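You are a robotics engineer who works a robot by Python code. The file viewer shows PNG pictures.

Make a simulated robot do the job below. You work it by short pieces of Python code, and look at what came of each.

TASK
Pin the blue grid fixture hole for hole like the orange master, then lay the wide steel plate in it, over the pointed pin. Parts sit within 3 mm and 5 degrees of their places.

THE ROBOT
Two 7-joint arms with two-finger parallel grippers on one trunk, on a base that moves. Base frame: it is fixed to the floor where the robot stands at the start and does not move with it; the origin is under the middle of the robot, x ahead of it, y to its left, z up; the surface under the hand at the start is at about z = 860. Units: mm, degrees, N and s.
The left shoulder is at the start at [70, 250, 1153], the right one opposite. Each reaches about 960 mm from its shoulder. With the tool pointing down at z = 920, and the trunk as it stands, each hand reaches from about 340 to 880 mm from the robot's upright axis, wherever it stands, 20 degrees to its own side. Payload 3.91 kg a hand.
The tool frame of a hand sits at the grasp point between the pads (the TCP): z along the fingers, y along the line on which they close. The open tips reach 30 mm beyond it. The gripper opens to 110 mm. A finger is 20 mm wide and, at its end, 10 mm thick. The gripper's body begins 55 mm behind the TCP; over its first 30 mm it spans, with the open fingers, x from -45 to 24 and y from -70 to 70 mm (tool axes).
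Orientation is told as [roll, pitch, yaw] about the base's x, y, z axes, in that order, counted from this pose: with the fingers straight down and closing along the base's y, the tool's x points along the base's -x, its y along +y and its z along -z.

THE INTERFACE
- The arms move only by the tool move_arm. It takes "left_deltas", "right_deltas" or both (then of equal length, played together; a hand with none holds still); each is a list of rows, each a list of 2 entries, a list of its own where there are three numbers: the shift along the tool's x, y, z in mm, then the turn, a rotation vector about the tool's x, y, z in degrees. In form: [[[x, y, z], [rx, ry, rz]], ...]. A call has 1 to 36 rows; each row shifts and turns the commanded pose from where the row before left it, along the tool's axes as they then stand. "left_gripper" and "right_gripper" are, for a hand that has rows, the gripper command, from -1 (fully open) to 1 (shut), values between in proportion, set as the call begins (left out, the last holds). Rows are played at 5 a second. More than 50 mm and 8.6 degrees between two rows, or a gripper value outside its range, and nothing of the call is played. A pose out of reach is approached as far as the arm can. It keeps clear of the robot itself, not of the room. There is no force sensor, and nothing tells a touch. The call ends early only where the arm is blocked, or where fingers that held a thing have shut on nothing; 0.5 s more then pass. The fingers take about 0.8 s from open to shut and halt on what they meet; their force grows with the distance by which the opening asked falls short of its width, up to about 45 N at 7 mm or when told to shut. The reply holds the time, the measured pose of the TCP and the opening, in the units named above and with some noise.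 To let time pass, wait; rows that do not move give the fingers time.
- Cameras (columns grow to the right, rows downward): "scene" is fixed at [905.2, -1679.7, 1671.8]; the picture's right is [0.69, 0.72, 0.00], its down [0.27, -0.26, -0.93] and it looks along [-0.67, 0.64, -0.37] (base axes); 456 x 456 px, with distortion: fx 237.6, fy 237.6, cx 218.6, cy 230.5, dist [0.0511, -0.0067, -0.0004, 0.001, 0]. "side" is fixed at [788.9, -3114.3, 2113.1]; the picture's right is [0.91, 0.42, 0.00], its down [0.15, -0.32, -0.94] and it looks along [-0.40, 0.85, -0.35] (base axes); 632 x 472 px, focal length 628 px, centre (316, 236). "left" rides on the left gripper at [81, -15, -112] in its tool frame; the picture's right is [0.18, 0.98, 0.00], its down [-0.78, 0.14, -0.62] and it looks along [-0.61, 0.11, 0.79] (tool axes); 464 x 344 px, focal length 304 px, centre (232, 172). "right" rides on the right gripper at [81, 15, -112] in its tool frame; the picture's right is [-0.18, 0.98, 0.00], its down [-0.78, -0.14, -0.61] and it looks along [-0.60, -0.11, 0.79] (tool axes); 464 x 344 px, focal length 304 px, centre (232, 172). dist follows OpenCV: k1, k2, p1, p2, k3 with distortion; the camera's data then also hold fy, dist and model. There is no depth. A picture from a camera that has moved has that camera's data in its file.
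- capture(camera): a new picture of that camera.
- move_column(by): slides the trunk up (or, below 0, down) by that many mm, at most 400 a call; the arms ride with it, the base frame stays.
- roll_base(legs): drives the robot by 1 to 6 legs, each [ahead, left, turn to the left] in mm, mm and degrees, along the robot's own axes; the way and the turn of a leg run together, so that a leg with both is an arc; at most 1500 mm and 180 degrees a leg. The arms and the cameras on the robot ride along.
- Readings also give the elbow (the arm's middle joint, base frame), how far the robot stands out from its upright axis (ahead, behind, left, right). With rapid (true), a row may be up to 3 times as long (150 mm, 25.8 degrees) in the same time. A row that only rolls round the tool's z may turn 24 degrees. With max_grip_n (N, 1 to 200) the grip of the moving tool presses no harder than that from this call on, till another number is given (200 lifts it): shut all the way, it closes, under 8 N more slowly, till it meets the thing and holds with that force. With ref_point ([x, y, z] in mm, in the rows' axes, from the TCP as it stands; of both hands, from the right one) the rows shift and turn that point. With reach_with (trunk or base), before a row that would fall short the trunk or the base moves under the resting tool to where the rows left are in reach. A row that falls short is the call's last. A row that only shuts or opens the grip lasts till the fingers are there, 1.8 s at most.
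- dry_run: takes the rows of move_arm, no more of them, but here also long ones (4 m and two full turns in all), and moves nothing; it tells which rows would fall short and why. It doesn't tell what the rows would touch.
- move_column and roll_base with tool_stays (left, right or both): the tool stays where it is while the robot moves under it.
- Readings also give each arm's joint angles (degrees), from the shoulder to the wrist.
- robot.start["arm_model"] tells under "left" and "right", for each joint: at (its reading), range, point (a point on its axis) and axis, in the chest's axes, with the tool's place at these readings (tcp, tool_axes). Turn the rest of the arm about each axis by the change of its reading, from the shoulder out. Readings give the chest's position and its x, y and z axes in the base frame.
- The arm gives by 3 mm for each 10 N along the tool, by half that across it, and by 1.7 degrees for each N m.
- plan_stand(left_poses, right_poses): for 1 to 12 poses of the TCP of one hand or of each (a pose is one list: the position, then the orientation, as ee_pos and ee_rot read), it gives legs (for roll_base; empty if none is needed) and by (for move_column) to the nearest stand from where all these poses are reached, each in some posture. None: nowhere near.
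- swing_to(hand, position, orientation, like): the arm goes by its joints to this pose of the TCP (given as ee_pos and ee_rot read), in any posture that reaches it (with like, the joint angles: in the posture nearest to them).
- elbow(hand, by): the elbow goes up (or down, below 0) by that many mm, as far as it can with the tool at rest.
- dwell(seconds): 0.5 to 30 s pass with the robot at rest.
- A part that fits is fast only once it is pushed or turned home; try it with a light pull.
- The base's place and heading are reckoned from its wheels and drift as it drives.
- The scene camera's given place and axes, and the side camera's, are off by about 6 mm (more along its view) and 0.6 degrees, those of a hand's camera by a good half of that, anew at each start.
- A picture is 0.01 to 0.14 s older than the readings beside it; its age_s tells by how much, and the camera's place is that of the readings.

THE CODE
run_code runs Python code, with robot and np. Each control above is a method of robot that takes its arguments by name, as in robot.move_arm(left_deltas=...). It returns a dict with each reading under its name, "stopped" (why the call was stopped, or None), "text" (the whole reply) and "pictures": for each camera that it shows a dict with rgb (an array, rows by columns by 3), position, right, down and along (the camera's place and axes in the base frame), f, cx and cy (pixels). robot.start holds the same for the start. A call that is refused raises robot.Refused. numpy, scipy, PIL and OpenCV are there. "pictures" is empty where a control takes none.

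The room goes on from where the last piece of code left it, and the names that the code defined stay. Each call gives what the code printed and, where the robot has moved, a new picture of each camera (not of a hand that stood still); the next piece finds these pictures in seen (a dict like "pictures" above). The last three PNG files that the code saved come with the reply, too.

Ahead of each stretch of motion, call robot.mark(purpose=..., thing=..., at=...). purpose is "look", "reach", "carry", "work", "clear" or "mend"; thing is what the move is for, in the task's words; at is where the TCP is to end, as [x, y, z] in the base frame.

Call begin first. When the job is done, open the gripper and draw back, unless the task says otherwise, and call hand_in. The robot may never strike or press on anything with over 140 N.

Request:
begin()

```text
The code runs in /workdir/runs/start0.
clock: 0.0
left_ee_pos: [419.1, 467.3, 1122.3]
left_ee_rot: [-0.1, 0.1, 0.0]
left_opening: 110.1
left_joint angles: [78.5, 83.1, -50.9, 116.6, 101.8, -115.2, 35.7]
left_elbow: [134.1, 647.8, 1151.4]
right_ee_pos: [419.6, -59.1, 1107.9]
right_ee_rot: [0.1, 0.0, 0.0]
right_opening: 110.1
right_joint angles: [86.4, 23.6, -61.3, 120.0, 101.2, -115.0, 98.1]
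right_elbow: [444.2, -394.1, 1137.1]
trunk travel left (down, up): [-588.0, 352.0]
robot x, y, heading: [-1.6, -0.5, -0.2]
stands out: [515.0, 290.0, 722.0, 470.0]
chest position: [2.5, 0.3, 1153.3]
chest axes: [[1.0, 0.0, -0.0031], [0.0, 1.0, -0.0014], [0.0031, 0.0014, 1.0]]
at 0 s; pictures: scene, right, left, side
```

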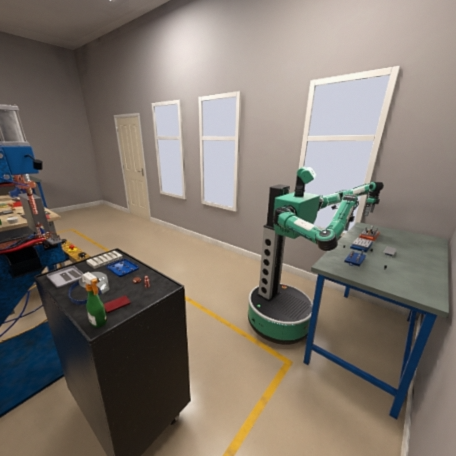

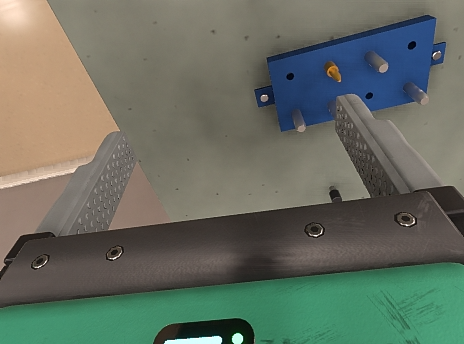

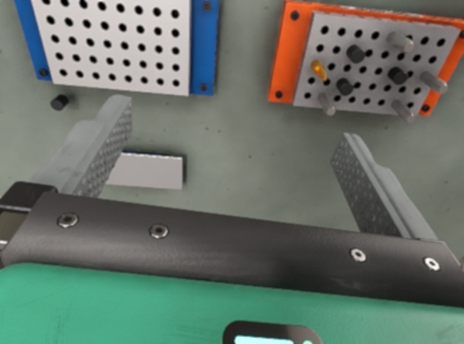

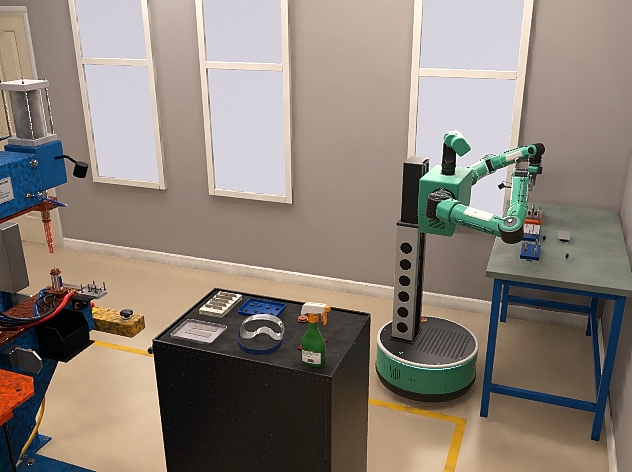

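```python
from PIL import Image
import cv2
s=robot.start
print(s.keys())
for k,p in s['pictures'].items():
    print(k,{a:(b if a!='rgb' else b.shape) for a,b in p.items()})
print(s['arm_model'])
def up(p,name,box=None,sc=3):
    im=p['rgb'] if isinstance(p,dict) else p
    if box: im=im[box[1]:box[3],box[0]:box[2]]
    Image.fromarray(cv2.resize(np.asarray(im,dtype=np.uint8),None,fx=sc,fy=sc,interpolation=cv2.INTER_CUBIC)).save(name)
up(s['pictures']['left'],'l.png');up(s['pictures']['right'],'r.png');up(s['pictures']['side'],'s.png',(470,170,632,300),8)
```

```text
dict_keys(['stopped', 'text', 'clock', 'left_ee_pos', 'left_ee_rot', 'left_opening', 'left_joint angles', 'left_elbow', 'right_ee_pos', 'right_ee_rot', 'right_opening', 'right_joint angles', 'right_elbow', 'trunk travel left (down, up)', 'robot x, y, heading', 'stands out', 'chest position', 'chest axes', 'pictures', 'arm_model'])
scene {'position': array([  905.2, -1679.7,  1671.8]), 'right': array([0.6946, 0.7194, 0.    ]), 'down': array([ 0.2684, -0.2592, -0.9278]), 'along': array([-0.6675,  0.6444, -0.3731]), 'f': 237.6, 'cx': 218.6, 'cy': 230.5, 'fy': 237.6, 'dist': array([ 0.0511, -0.0067, -0.0004,  0.001 ,  0.    ]), 'model': 'radial', 'age_s': 0.111, 'rgb': (456, 456, 3)}
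right {'position': array([ 337.7,  -44.5, 1221.7]), 'right': array([ 0.1781,  0.984 , -0.0015]), 'down': array([ 0.7771, -0.1397,  0.6136]), 'along': array([ 0.6036, -0.1104, -0.7896]), 'f': 304.3, 'cx': 232.0, 'cy': 172.0, 'age_s': 0.093, 'rgb': (344, 464, 3)}
left {'position': array([ 339.9,  453.3, 1233.2]), 'right': array([-1.778e-01,  9.840e-01, -5.000e-04]), 'down': array([0.7761, 0.1406, 0.6147]), 'along': array([ 0.605 ,  0.1089, -0.7888]), 'f': 304.3, 'cx': 232.0, 'cy': 172.0, 'age_s': 0.109, 'rgb': (344, 464, 3)}
side {'position': array([  788.9, -3114.3,  2113.1]), 'right': array([0.9057, 0.4239, 0.    ]), 'down': array([ 0.1502, -0.3208, -0.9352]), 'along': array([-0.3965,  0.847 , -0.3542]), 'f': 627.7, 'cx': 316.0, 'cy': 236.0, 'age_s': 0.084, 'rgb': (472, 632, 3)}
{'left': {'at': [78.5, 83.12, -50.86, 116.64, 101.84, -115.16, 35.71], 'range': [[-66.0, 170.0], [-23.0, 147.0], [-147.0, 147.0], [2.0, 144.0], [-164.0, 164.0], [-115.0, 115.0], [-172.0, 172.0]], 'point': [[66.4, 172.8, 0.8], [66.4, 248.4, 0.9], [80.5, 367.5, -1.8], [130.9, 643.6, 1.4], [227.7, 597.9, 55.9], [412.1, 464.8, 163.5], [412.4, 465.0, 108.6]], 'axis': [[0.0, -1.0, -0.0014], [0.1963, -0.0014, 0.9805], [-0.1175, -0.9928, 0.0221], [0.4623, -0.0744, -0.8836], [-0.7329, 0.5289, -0.428], [-0.5834, -0.8122, -0.0047], [-0.0052, -0.002, 1.0]], 'slides': [False, False, False, False, False, False, False], 'tcp': [413.1, 465.2, -26.4], 'tool_axes': [[-1.0, -0.0003, -0.0052], [-0.0003, 1.0, 0.002], [0.0052, 0.002, -1.0]]}, 'right': {'at': [86.38, 23.56, -61.34, 119.99, 101.18, -115.02, 98.07], 'range': [[-66.0, 170.0], [-23.0, 147.0], [-147.0, 147.0], [2.0, 144.0], [-164.0, 164.0], [-115.0, 115.0], [-172.0, 172.0]], 'point': [[66.4, -176.0, 0.3], [66.4, -251.6, 0.2], [176.2, -299.6, -6.5], [439.9,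 -395.4, -12.9], [444.3, -288.3, 41.1], [411.8, -62.9, 148.1], [412.1, -62.7, 93.1]], 'axis': [[0.0, -1.0, -0.0014], [-0.06, 0.0014, -0.9982], [0.915, -0.3997, -0.0555], [-0.1388, -0.4409, 0.8867], [-0.1292, 0.8958, 0.4252], [0.9901, 0.14, 0.0059], [0.0055, 0.0032, -1.0]], 'slides': [False, False, False, False, False, False, False], 'tcp': [412.8, -62.2, -41.9], 'tool_axes': [[-1.0, 0.0004, -0.0055], [0.0004, 1.0, 0.0033], [0.0055, 0.0032, -1.0]]}}
at 0 s; pictures: l.png, r.png, s.png
```

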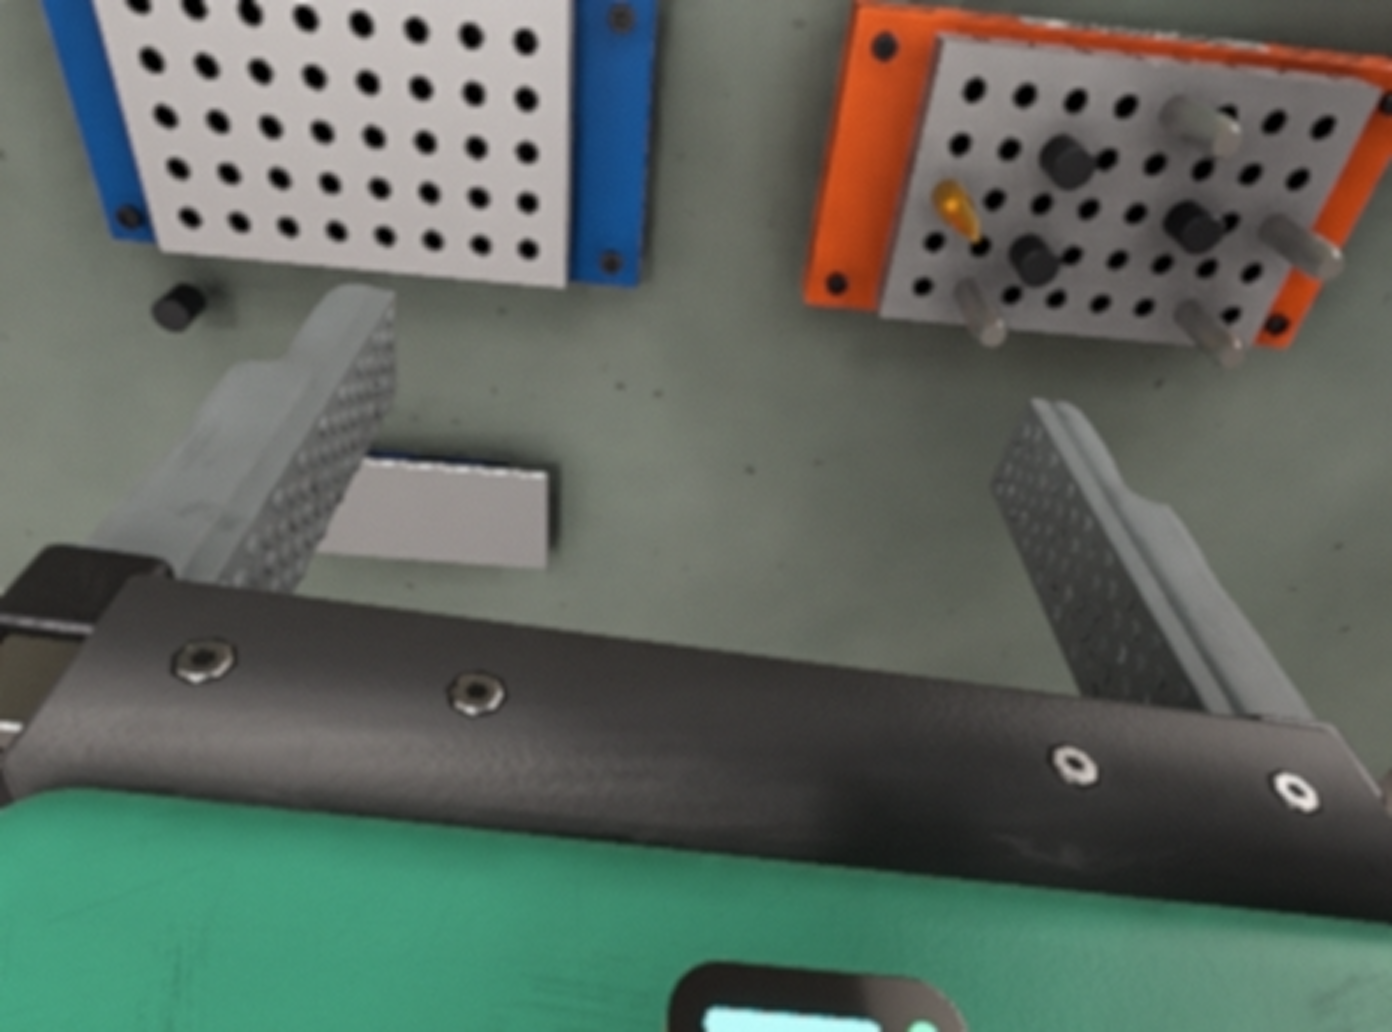

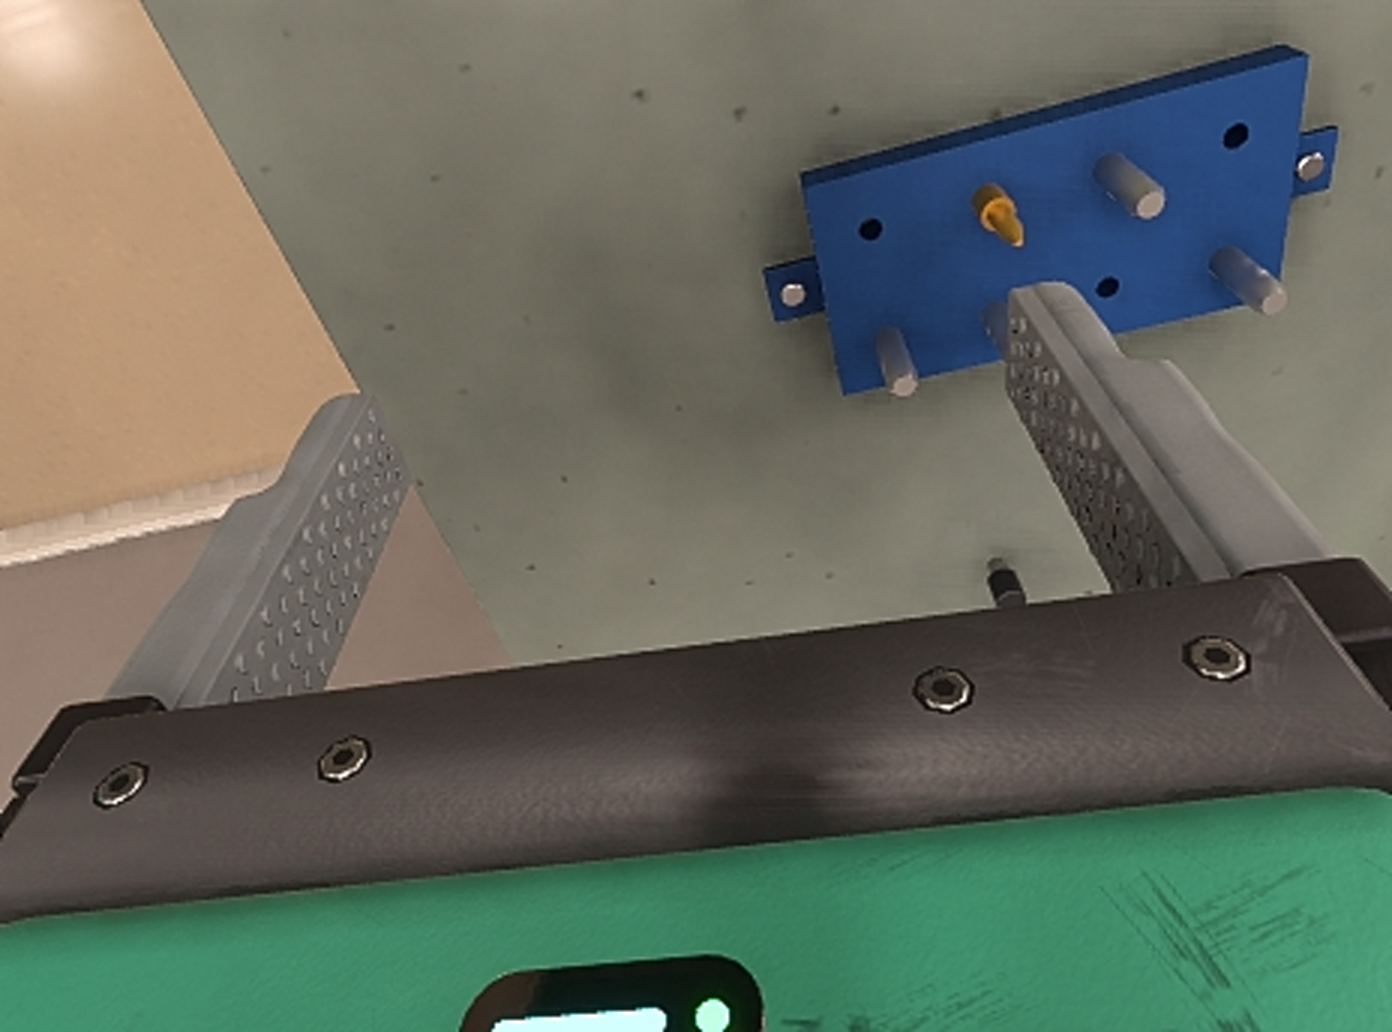

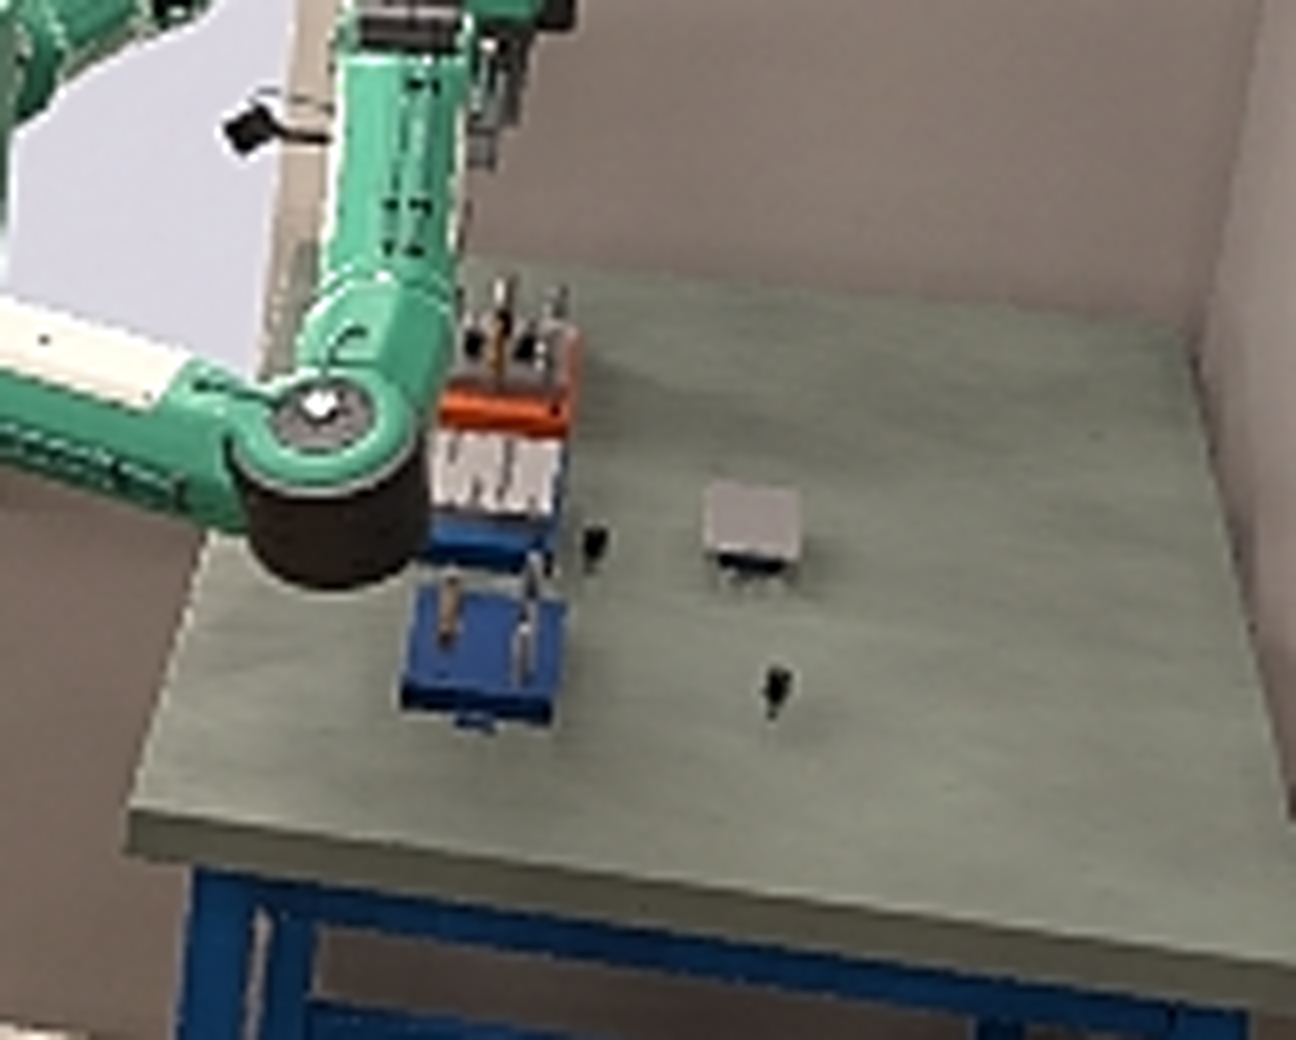

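```python
def cap(cam,n=4):
    ims=[];ps=[]
    for i in range(n):
        r=robot.capture(camera=cam); p=r['pictures'][cam]; ims.append(p['rgb'].astype(float)); ps.append(p)
    q=dict(ps[-1]); q['rgb']=np.mean(ims,0).round().astype(np.uint8)
    for k in ['position','right','down','along']: q[k]=np.mean([p[k] for p in ps],0)
    return q
sc=cap('scene',8); sd=cap('side',8)
up(sc,'a.png',(310,190,456,320),8); up(sd,'b.png',(480,190,600,290),10); up(sd,'c.png',(140,270,380,380),5)
print(robot.capture(camera='left')['text'])
```

```text
taken
at 0 s; pictures: a.png, b.png, c.png
```

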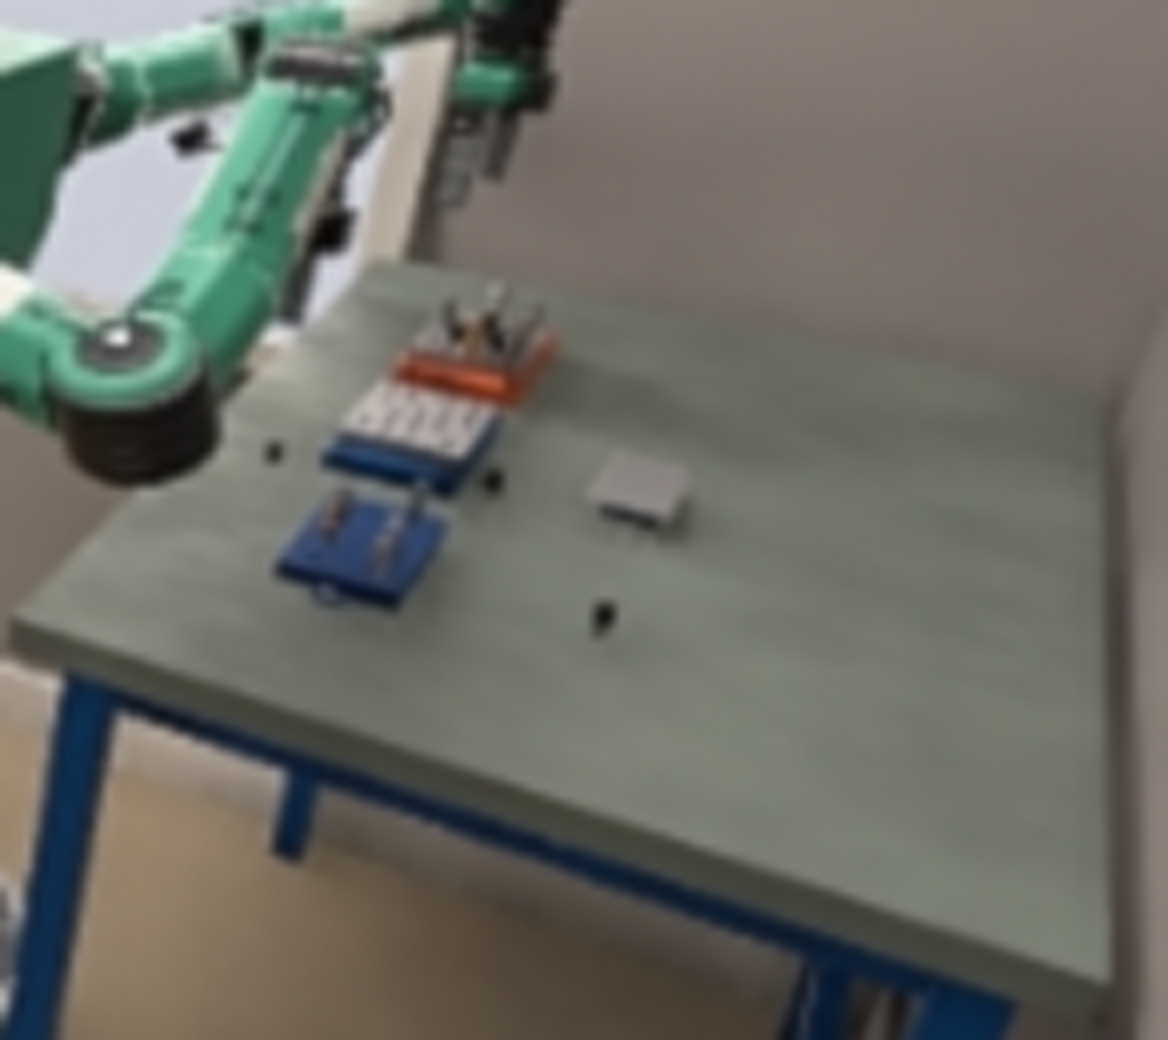

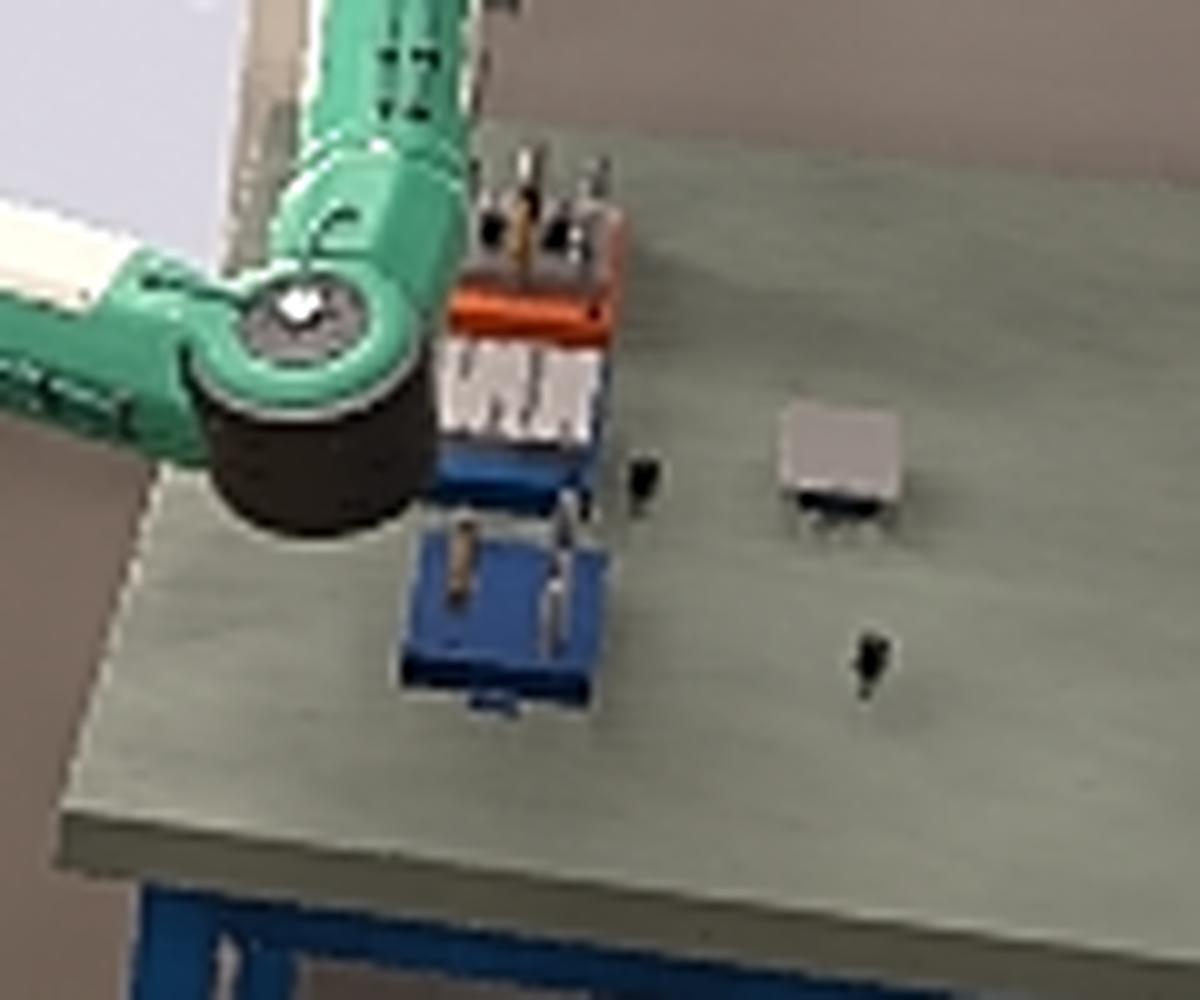

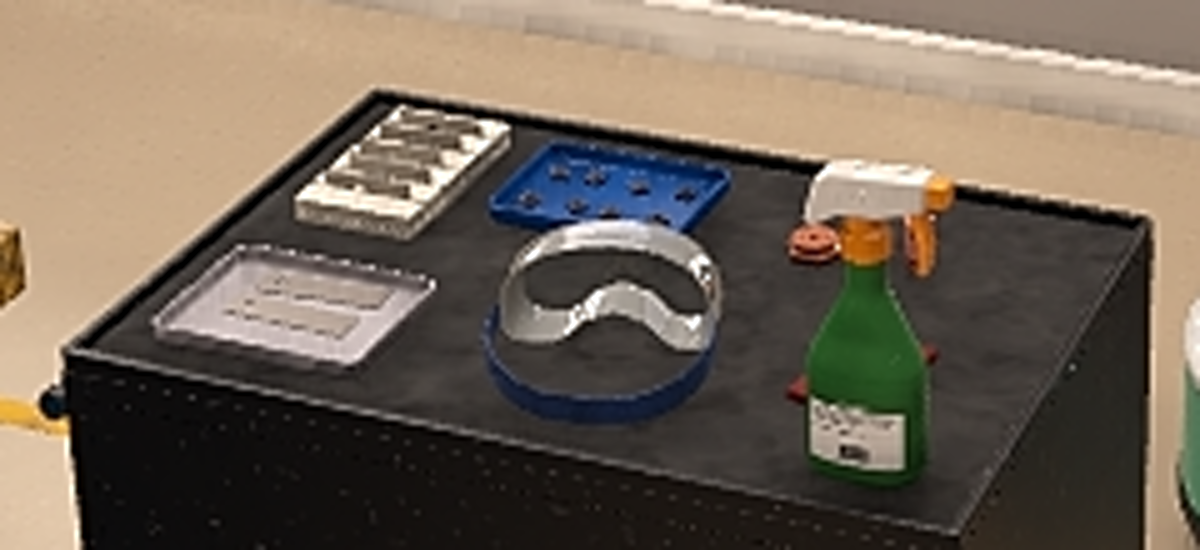

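```python
from scipy.spatial.transform import Rotation as Rot
from scipy.optimize import least_squares
np.set_printoptions(precision=2,suppress=True,linewidth=160)
def ray(p,u,v):
    if 'dist' in p:
        K=np.array([[p['f'],0,p['cx']],[0,p['fy'],p['cy']],[0,0,1]])
        x,y=cv2.undistortPoints(np.array([[[u,v]]],float),K,p['dist'])[0,0]
    else: x,y=(u-p['cx'])/p['f'],(v-p['cy'])/p['f']
    d=p['along']+x*p['right']+y*p['down']; return d/np.linalg.norm(d)
def onz(p,u,v,z):
    d=ray(p,u,v); return p['position']+d*(z-p['position'][2])/d[2]
def proj(p,X):
    X=np.asarray(X,float)-p['position']; z=X@p['along']
    x=X@p['right']/z; y=X@p['down']/z
    if 'dist' in p:
        k1,k2,p1,p2,k3=p['dist']; r2=x*x+y*y; k=1+k1*r2+k2*r2*r2
        x,y=x*k+2*p1*x*y+p2*(r2+2*x*x), y*k+p1*(r2+2*y*y)+2*p2*x*y
    return np.stack([p['cx']+p['f']*x,p['cy']+p['f']*y],-1)
def tri(obs):
    A=np.zeros((3,3));b=np.zeros(3)
    for p,u,v in obs:
        d=ray(p,u,v);M=np.eye(3)-np.outer(d,d);A+=M;b+=M@p['position']
    X=np.linalg.solve(A,b); return X,[np.linalg.norm(np.cross(X-p['position'],ray(p,u,v))) for p,u,v in obs]
L0=cap('left',8);R0=cap('right',8)
up(L0,'a.png',(260,0,464,130),7); up(L0,'b.png',(0,0,232,200),6); up(R0,'c.png',(250,0,464,210),6)
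print('rest near',onz(sc,344.2,246.5,880))
print('rest mid',onz(sc,310+492/8,190+483/8,880),onz(sd,480+64.3,190+48,880),onz(L0,60,102,880))
print('rest far',onz(sc,310+604/8,190+614/8,880),onz(sd,480+87,190+65.5,880),onz(R0,335,195,880))
for uv in [(189,217),(528,248),(525,41),(151,60)]: print(onz(L0,uv[0]/3,uv[1]/3,890))
for uv in [(975,90),(1323,127),(923,287),(1231,314)]: print(onz(L0,uv[0]/3,uv[1]/3,890))
for uv in [(870,229),(1236,135),(1107,287)]: print(onz(R0,uv[0]/3,uv[1]/3,880))
for uv in [(548,472),(547,566),(365,458)]: print(onz(L0,uv[0]/3,uv[1]/3,890))
```

```text
rest near [380.83 144.72 880.  ]
rest mid [538.93 217.28 880.  ] [558.94 338.55 880.  ] [540.05 271.13 880.  ]
rest far [670.35  21.14 880.  ] [693.44 124.2  880.  ] [669.7   52.95 880.  ]
[495.77 285.61 890.  ]
[485.05 413.12 890.  ]
[412.5 407.3 890. ]
[441.24 281.39 890.  ]
[400.03 563.05 890.  ]
[389.59 689.97 890.  ]
[473.12 569.13 890.  ]
[461.98 696.09 890.  ]
[474.42  -2.41 880.  ]
[463.28 128.53 880.  ]
[514.61  88.55 880.  ]
[590.03 429.23 890.  ]
[647.41 433.3  890.  ]
[597.05 346.81 890.  ]
at 0 s; pictures: a.png, b.png, c.png
```

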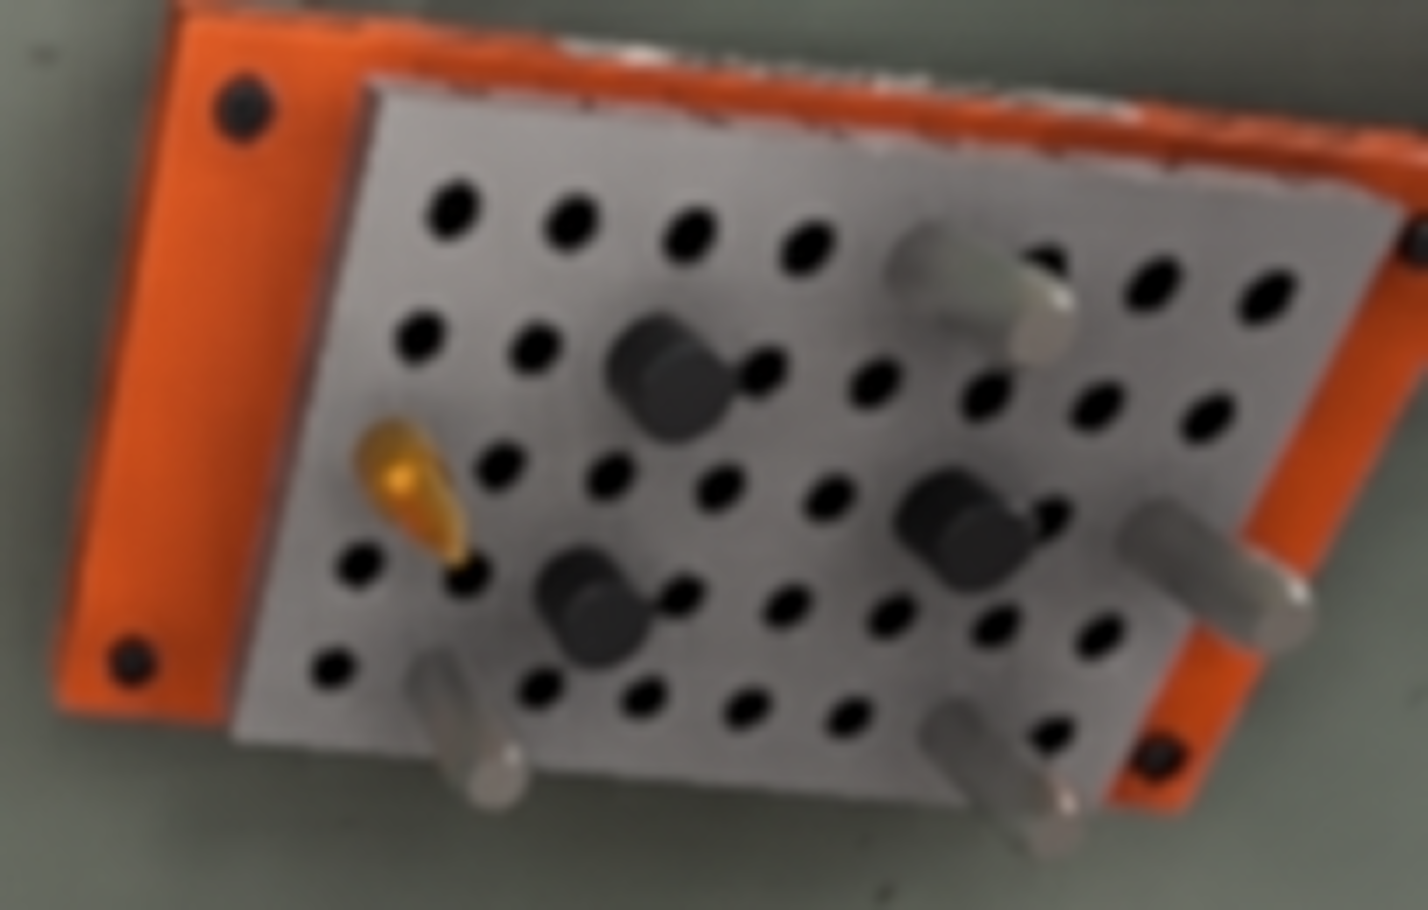

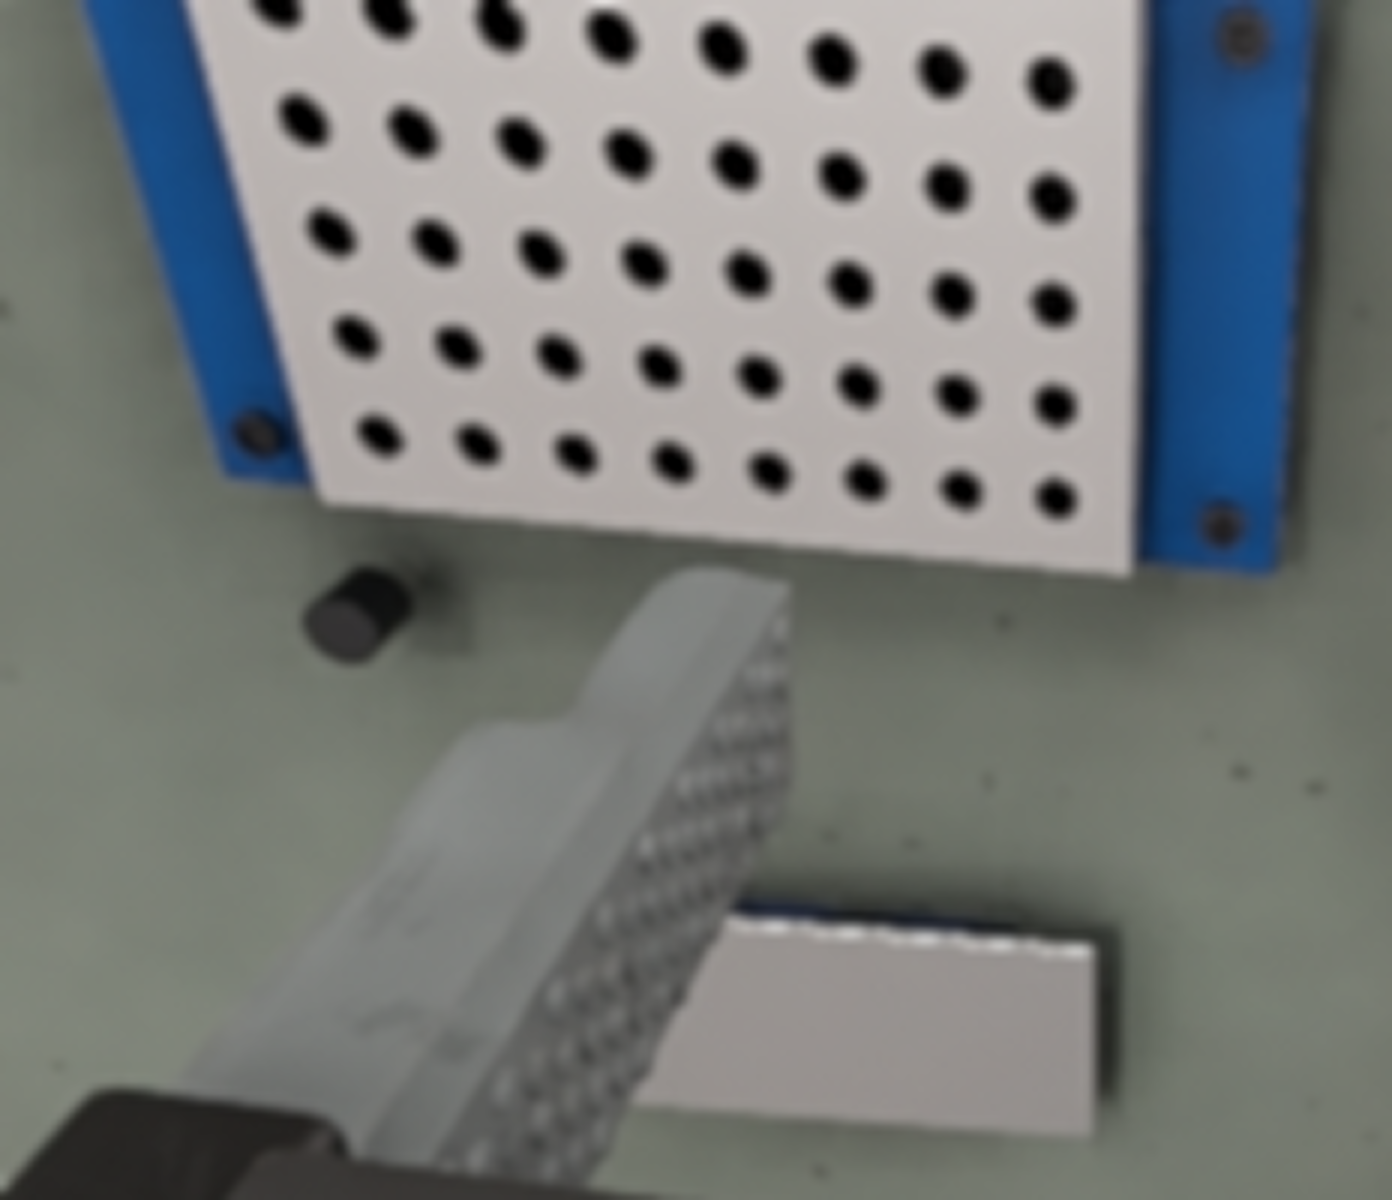

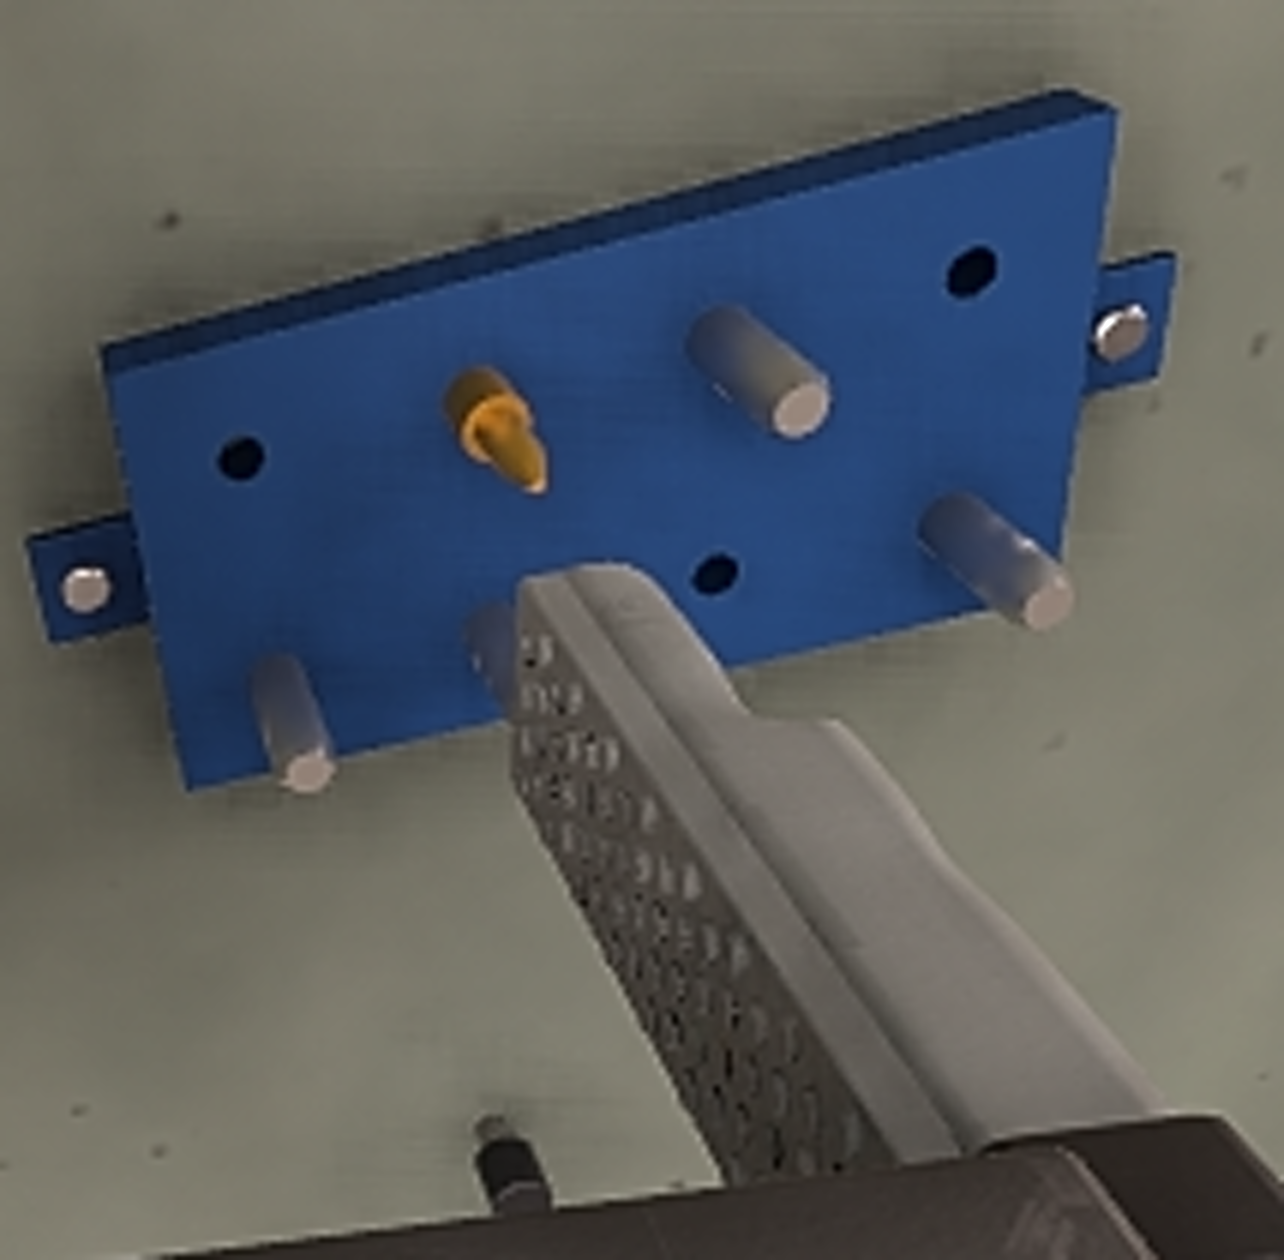

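```python
r=robot.capture(camera='right'); print({k:v for k,v in r.items() if k!='pictures'})
P=[robot.capture(camera='right')['pictures']['right'] for i in range(10)]
print(np.array([p['position'] for p in P])); print(np.array([p['along'] for p in P])*100)
print(np.std([p['rgb'].astype(float) for p in P],0).mean())
R_DOWN=np.diag([-1.,1,-1])
def Rm(rpy): return Rot.from_euler('xyz',rpy,degrees=True).as_matrix()@R_DOWN
cur={'left':(np.array(s['left_ee_pos']),Rm([0,0,0])),'right':(np.array(s['right_ee_pos']),Rm([0,0,0]))}
def dry(hand,poses):
    p,R=cur[hand];rows=[]
    for q in poses:
        R2=Rm(q[3:]) if len(q)>3 else Rm([0,0,0]); q=np.array(q[:3],float)
        rows.append([(R.T@(q-p)).tolist(),np.degrees(Rot.from_matrix(R.T@R2).as_rotvec()).tolist()]);p,R=q,R2
    return robot.dry_run(**{hand+'_deltas':rows})['text']
for h in ['left','right']:
    for q in [(380,190,905),(540,271,905),(670,53,905),(520,0,930),(470,45,930),(450,410,930),(490,395,930),(450,410,1010),(620,380,905),(620,380,1000)]:
        print(h,q,dry(h,[q]))
```

```text
{'stopped': None, 'text': 'taken', 'taken': ''}
[[ 337.7  -44.5 1221.7]
 [ 337.7  -44.5 1221.7]
 [ 337.7  -44.5 1221.7]
 [ 337.7  -44.5 1221.7]
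 [ 337.7  -44.5 1221.7]
 [ 337.7  -44.5 1221.7]
 [ 337.7  -44.5 1221.7]
 [ 337.7  -44.5 1221.7]
 [ 337.7  -44.5 1221.7]
 [ 337.7  -44.5 1221.7]]
[[ 60.36 -11.04 -78.96]
 [ 60.36 -11.04 -78.96]
 [ 60.36 -11.04 -78.96]
 [ 60.36 -11.04 -78.96]
 [ 60.36 -11.04 -78.96]
 [ 60.36 -11.04 -78.96]
 [ 60.36 -11.04 -78.96]
 [ 60.36 -11.04 -78.96]
 [ 60.36 -11.04 -78.96]
 [ 60.36 -11.04 -78.96]]
5.921467695579451
left (380, 190, 905) every row is in reach
left (540, 271, 905) every row is in reach
left (670, 53, 905) every row is in reach
left (520, 0, 930) every row is in reach
left (470, 45, 930) every row is in reach
left (450, 410, 930) every row is in reach
left (490, 395, 930) every row is in reach
left (450, 410, 1010) every row is in reach
left (620, 380, 905) every row is in reach
left (620, 380, 1000) every row is in reach
right (380, 190, 905) every row is in reach
right (540, 271, 905) every row is in reach
right (670, 53, 905) every row is in reach
right (520, 0, 930) every row is in reach
right (470, 45, 930) every row is in reach
right (450, 410, 930) right hand would fall short: row 1 (row 1: joint 2 at its end (1 is at the shoulder); short by 119.0 mm and 0.0 degrees; no clear posture reaches the last pose from here; it does with the base 141.0 mm ahead and 141.0 to the left; with reach_with the robot looks for a place from which the rows are in reach)
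right (490, 395, 930) right hand would fall short: row 1 (row 1: joint 2 at its end (1 is at the shoulder); short by 107.0 mm and 0.0 degrees; no clear posture reaches the last pose from here; it does with the base 0.0 mm ahead and 100.0 to the left; with reach_with the robot looks for a place from which the rows are in reach)
right (450, 410, 1010) right hand would fall short: row 1 (row 1: joint 2 at its end (1 is at the shoulder); short by 114.0 mm and 0.0 degrees; no clear posture reaches the last pose from here; it does with the base 141.0 mm ahead and 141.0 to the left; with reach_with the robot looks for a place from which the rows are in reach)
right (620, 380, 905) right hand would fall short: row 1 (row 1: joint 2 at its end (1 is at the shoulder); short by 129.0 mm and 0.0 degrees; no clear posture reaches the last pose from here; it does with the base 141.0 mm ahead and 141.0 to the left; with reach_with the robot looks for a place from which the rows are in reach)
right (620, 380, 1000) right hand would fall short: row 1 (row 1: joint 2 at its end (1 is at the shoulder); short by 124.0 mm and 0.0 degrees; no clear posture reaches the last pose from here; it does with the base 141.0 mm ahead and 141.0 to the left; with reach_with the robot looks for a place from which the rows are in reach)
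at 0 s; pictures: scene, side
```

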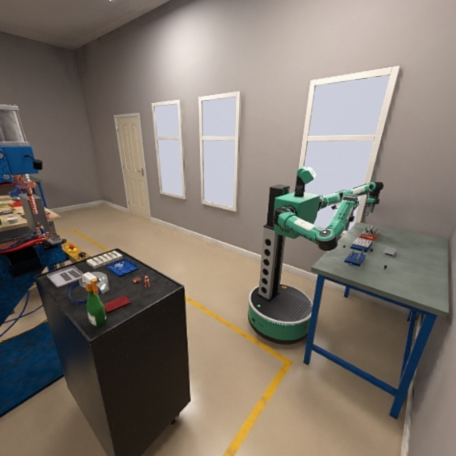

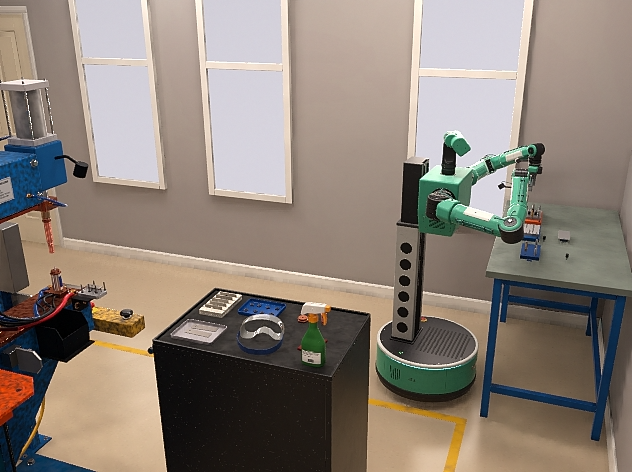

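```python
from scipy.spatial.transform import Slerp
cmd={'left':[np.array(s['left_ee_pos'],float),Rm([0,0,0])],'right':[np.array(s['right_ee_pos'],float),Rm([0,0,0])]}
LOG=[]
def path(p0,wps,step,rad=30,n=None):
    pts=[np.array(p0,float)]+[np.array(w,float) for w in wps]
    d=[pts[0]]
    for i in range(1,len(pts)-1):
        a,b,c=pts[i-1:i+2]; la,lc=np.linalg.norm(a-b),np.linalg.norm(c-b); r=min(rad,la/2,lc/2)
        A=b+(a-b)/la*r;C=b+(c-b)/lc*r
        for t in np.linspace(0,1,12): d.append((1-t)**2*A+2*t*(1-t)*b+t*t*C)
    d.append(pts[-1]);d=np.array(d)
    S=np.r_[0,np.cumsum(np.linalg.norm(np.diff(d,axis=0),axis=1))]
    if n is None: n=min(36,max(1,int(np.ceil(S[-1]/step))+ (2 if S[-1]>step else 0)))
    w=np.minimum(np.minimum(np.arange(1,n+1)/2.,np.arange(n,0,-1)/3.),1); u=np.cumsum(w)/w.sum()
    return np.stack([np.interp(u*S[-1],S,d[:,k]) for k in range(3)],1),u
def mkrows(hand,wps,rpy,step,rad,n=None):
    p,R=cmd[hand]; P,u=path(p,wps,step,rad,n)
    R2=R if rpy is None else Rm(rpy); sl=Slerp([0,1],Rot.from_matrix([R,R2])); rows=[]
    for q,t in zip(P,u):
        Rn=sl(min(t,1)).as_matrix()
        rows.append([(R.T@(q-p)).tolist(),np.degrees(Rot.from_matrix(R.T@Rn).as_rotvec()).tolist()]);p,R=q,Rn
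    return rows,[p,R]
def gcmd(op): return float(np.clip(1-2*op/110.,-1,1))
def go(wps,rpy=None,op=None,step=40,rad=30,right=None,**kw):
    rows,end=mkrows('left',wps,rpy,step,rad); a=dict(left_deltas=rows,**kw)
    if op is not None: a['left_gripper']=gcmd(op)
    if right is not None: a['right_deltas'],endr=mkrows('right',right,None,step,rad,len(rows))
    r=robot.move_arm(**a); cmd['left']=end
    if right is not None: cmd['right']=endr
    rep(r); return r
def rep(r):
    global last
    last=r; LOG.append((cmd['left'][0].copy(),cmd['left'][1].copy(),{k:v for k,v in r.items() if k!='pictures'}))
    print('t',r['clock'],'cmd',cmd['left'][0],'meas',r['left_ee_pos'],r['left_ee_rot'],'open',r['left_opening'],'stop',r['stopped'],'\n  j',r['left_joint angles'],'chest',r['chest position'],'base',r['robot x, y, heading'])
def grip(op,**kw):
    r=robot.move_arm(left_deltas=[[[0,0,0],[0,0,0]]],left_gripper=gcmd(op),**kw); rep(r); return r
V={'L0':L0}; L0['cmd']=[cmd['left'][0].copy(),cmd['left'][1].copy()]
def view(name,n=6):
    p=cap('left',n); p['cmd']=[cmd['left'][0].copy(),cmd['left'][1].copy()]; p['meas']=(last['left_ee_pos'],last['left_ee_rot'],last['left_opening']); V[name]=p
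    print(name,'cam-cmd',p['position']-cmd['left'][0],'along',p['along']*100); return p
robot.mark(purpose='reach',thing='black rest pin',at=[540,271,905])
r=go([(435,365,1010)])
print(r['text'])
p=view('L1'); up(p,'a.png')
```

```text
t 2.4 cmd [ 435.  365. 1010.] meas [437.3, 364.6, 1011.1] [-0.2, 0.1, 0.0] open 110.1 stop None 
  j [68.7, 74.2, -57.2, 126.4, 92.7, -103.2, 50.9] chest [2.7, 0.1, 1153.3] base [-1.6, -0.5, -0.2]
clock: 2.4
left_ee_pos: [437.3, 364.6, 1011.1]
left_ee_rot: [-0.2, 0.1, 0.0]
left_opening: 110.1
left_joint angles: [68.7, 74.2, -57.2, 126.4, 92.7, -103.2, 50.9]
left_elbow: [188.8, 628.2, 1118.3]
right_ee_pos: [419.5, -59.0, 1107.6]
right_ee_rot: [0.1, 0.1, 0.0]
right_opening: 110.1
right_joint angles: [86.4, 23.5, -61.4, 120.0, 101.2, -115.1, 98.1]
right_elbow: [443.0, -393.6, 1136.8]
left joints allow a turn about the tool's z of: [220.0, -120.0]
trunk travel left (down, up): [-588.0, 352.0]
robot x, y, heading: [-1.6, -0.5, -0.2]
stands out: [515.0, 290.0, 711.0, 470.0]
chest position: [2.7, 0.1, 1153.3]
chest axes: [[1.0, 0.0, -0.0033], [0.0, 1.0, -0.0012], [0.0033, 0.0012, 1.0]]
L1 cam-cmd [-79.1 -15.1 113.8] along [ 60.38  10.87 -78.96]
at 2 s; pictures: scene, left, side, a.png
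```

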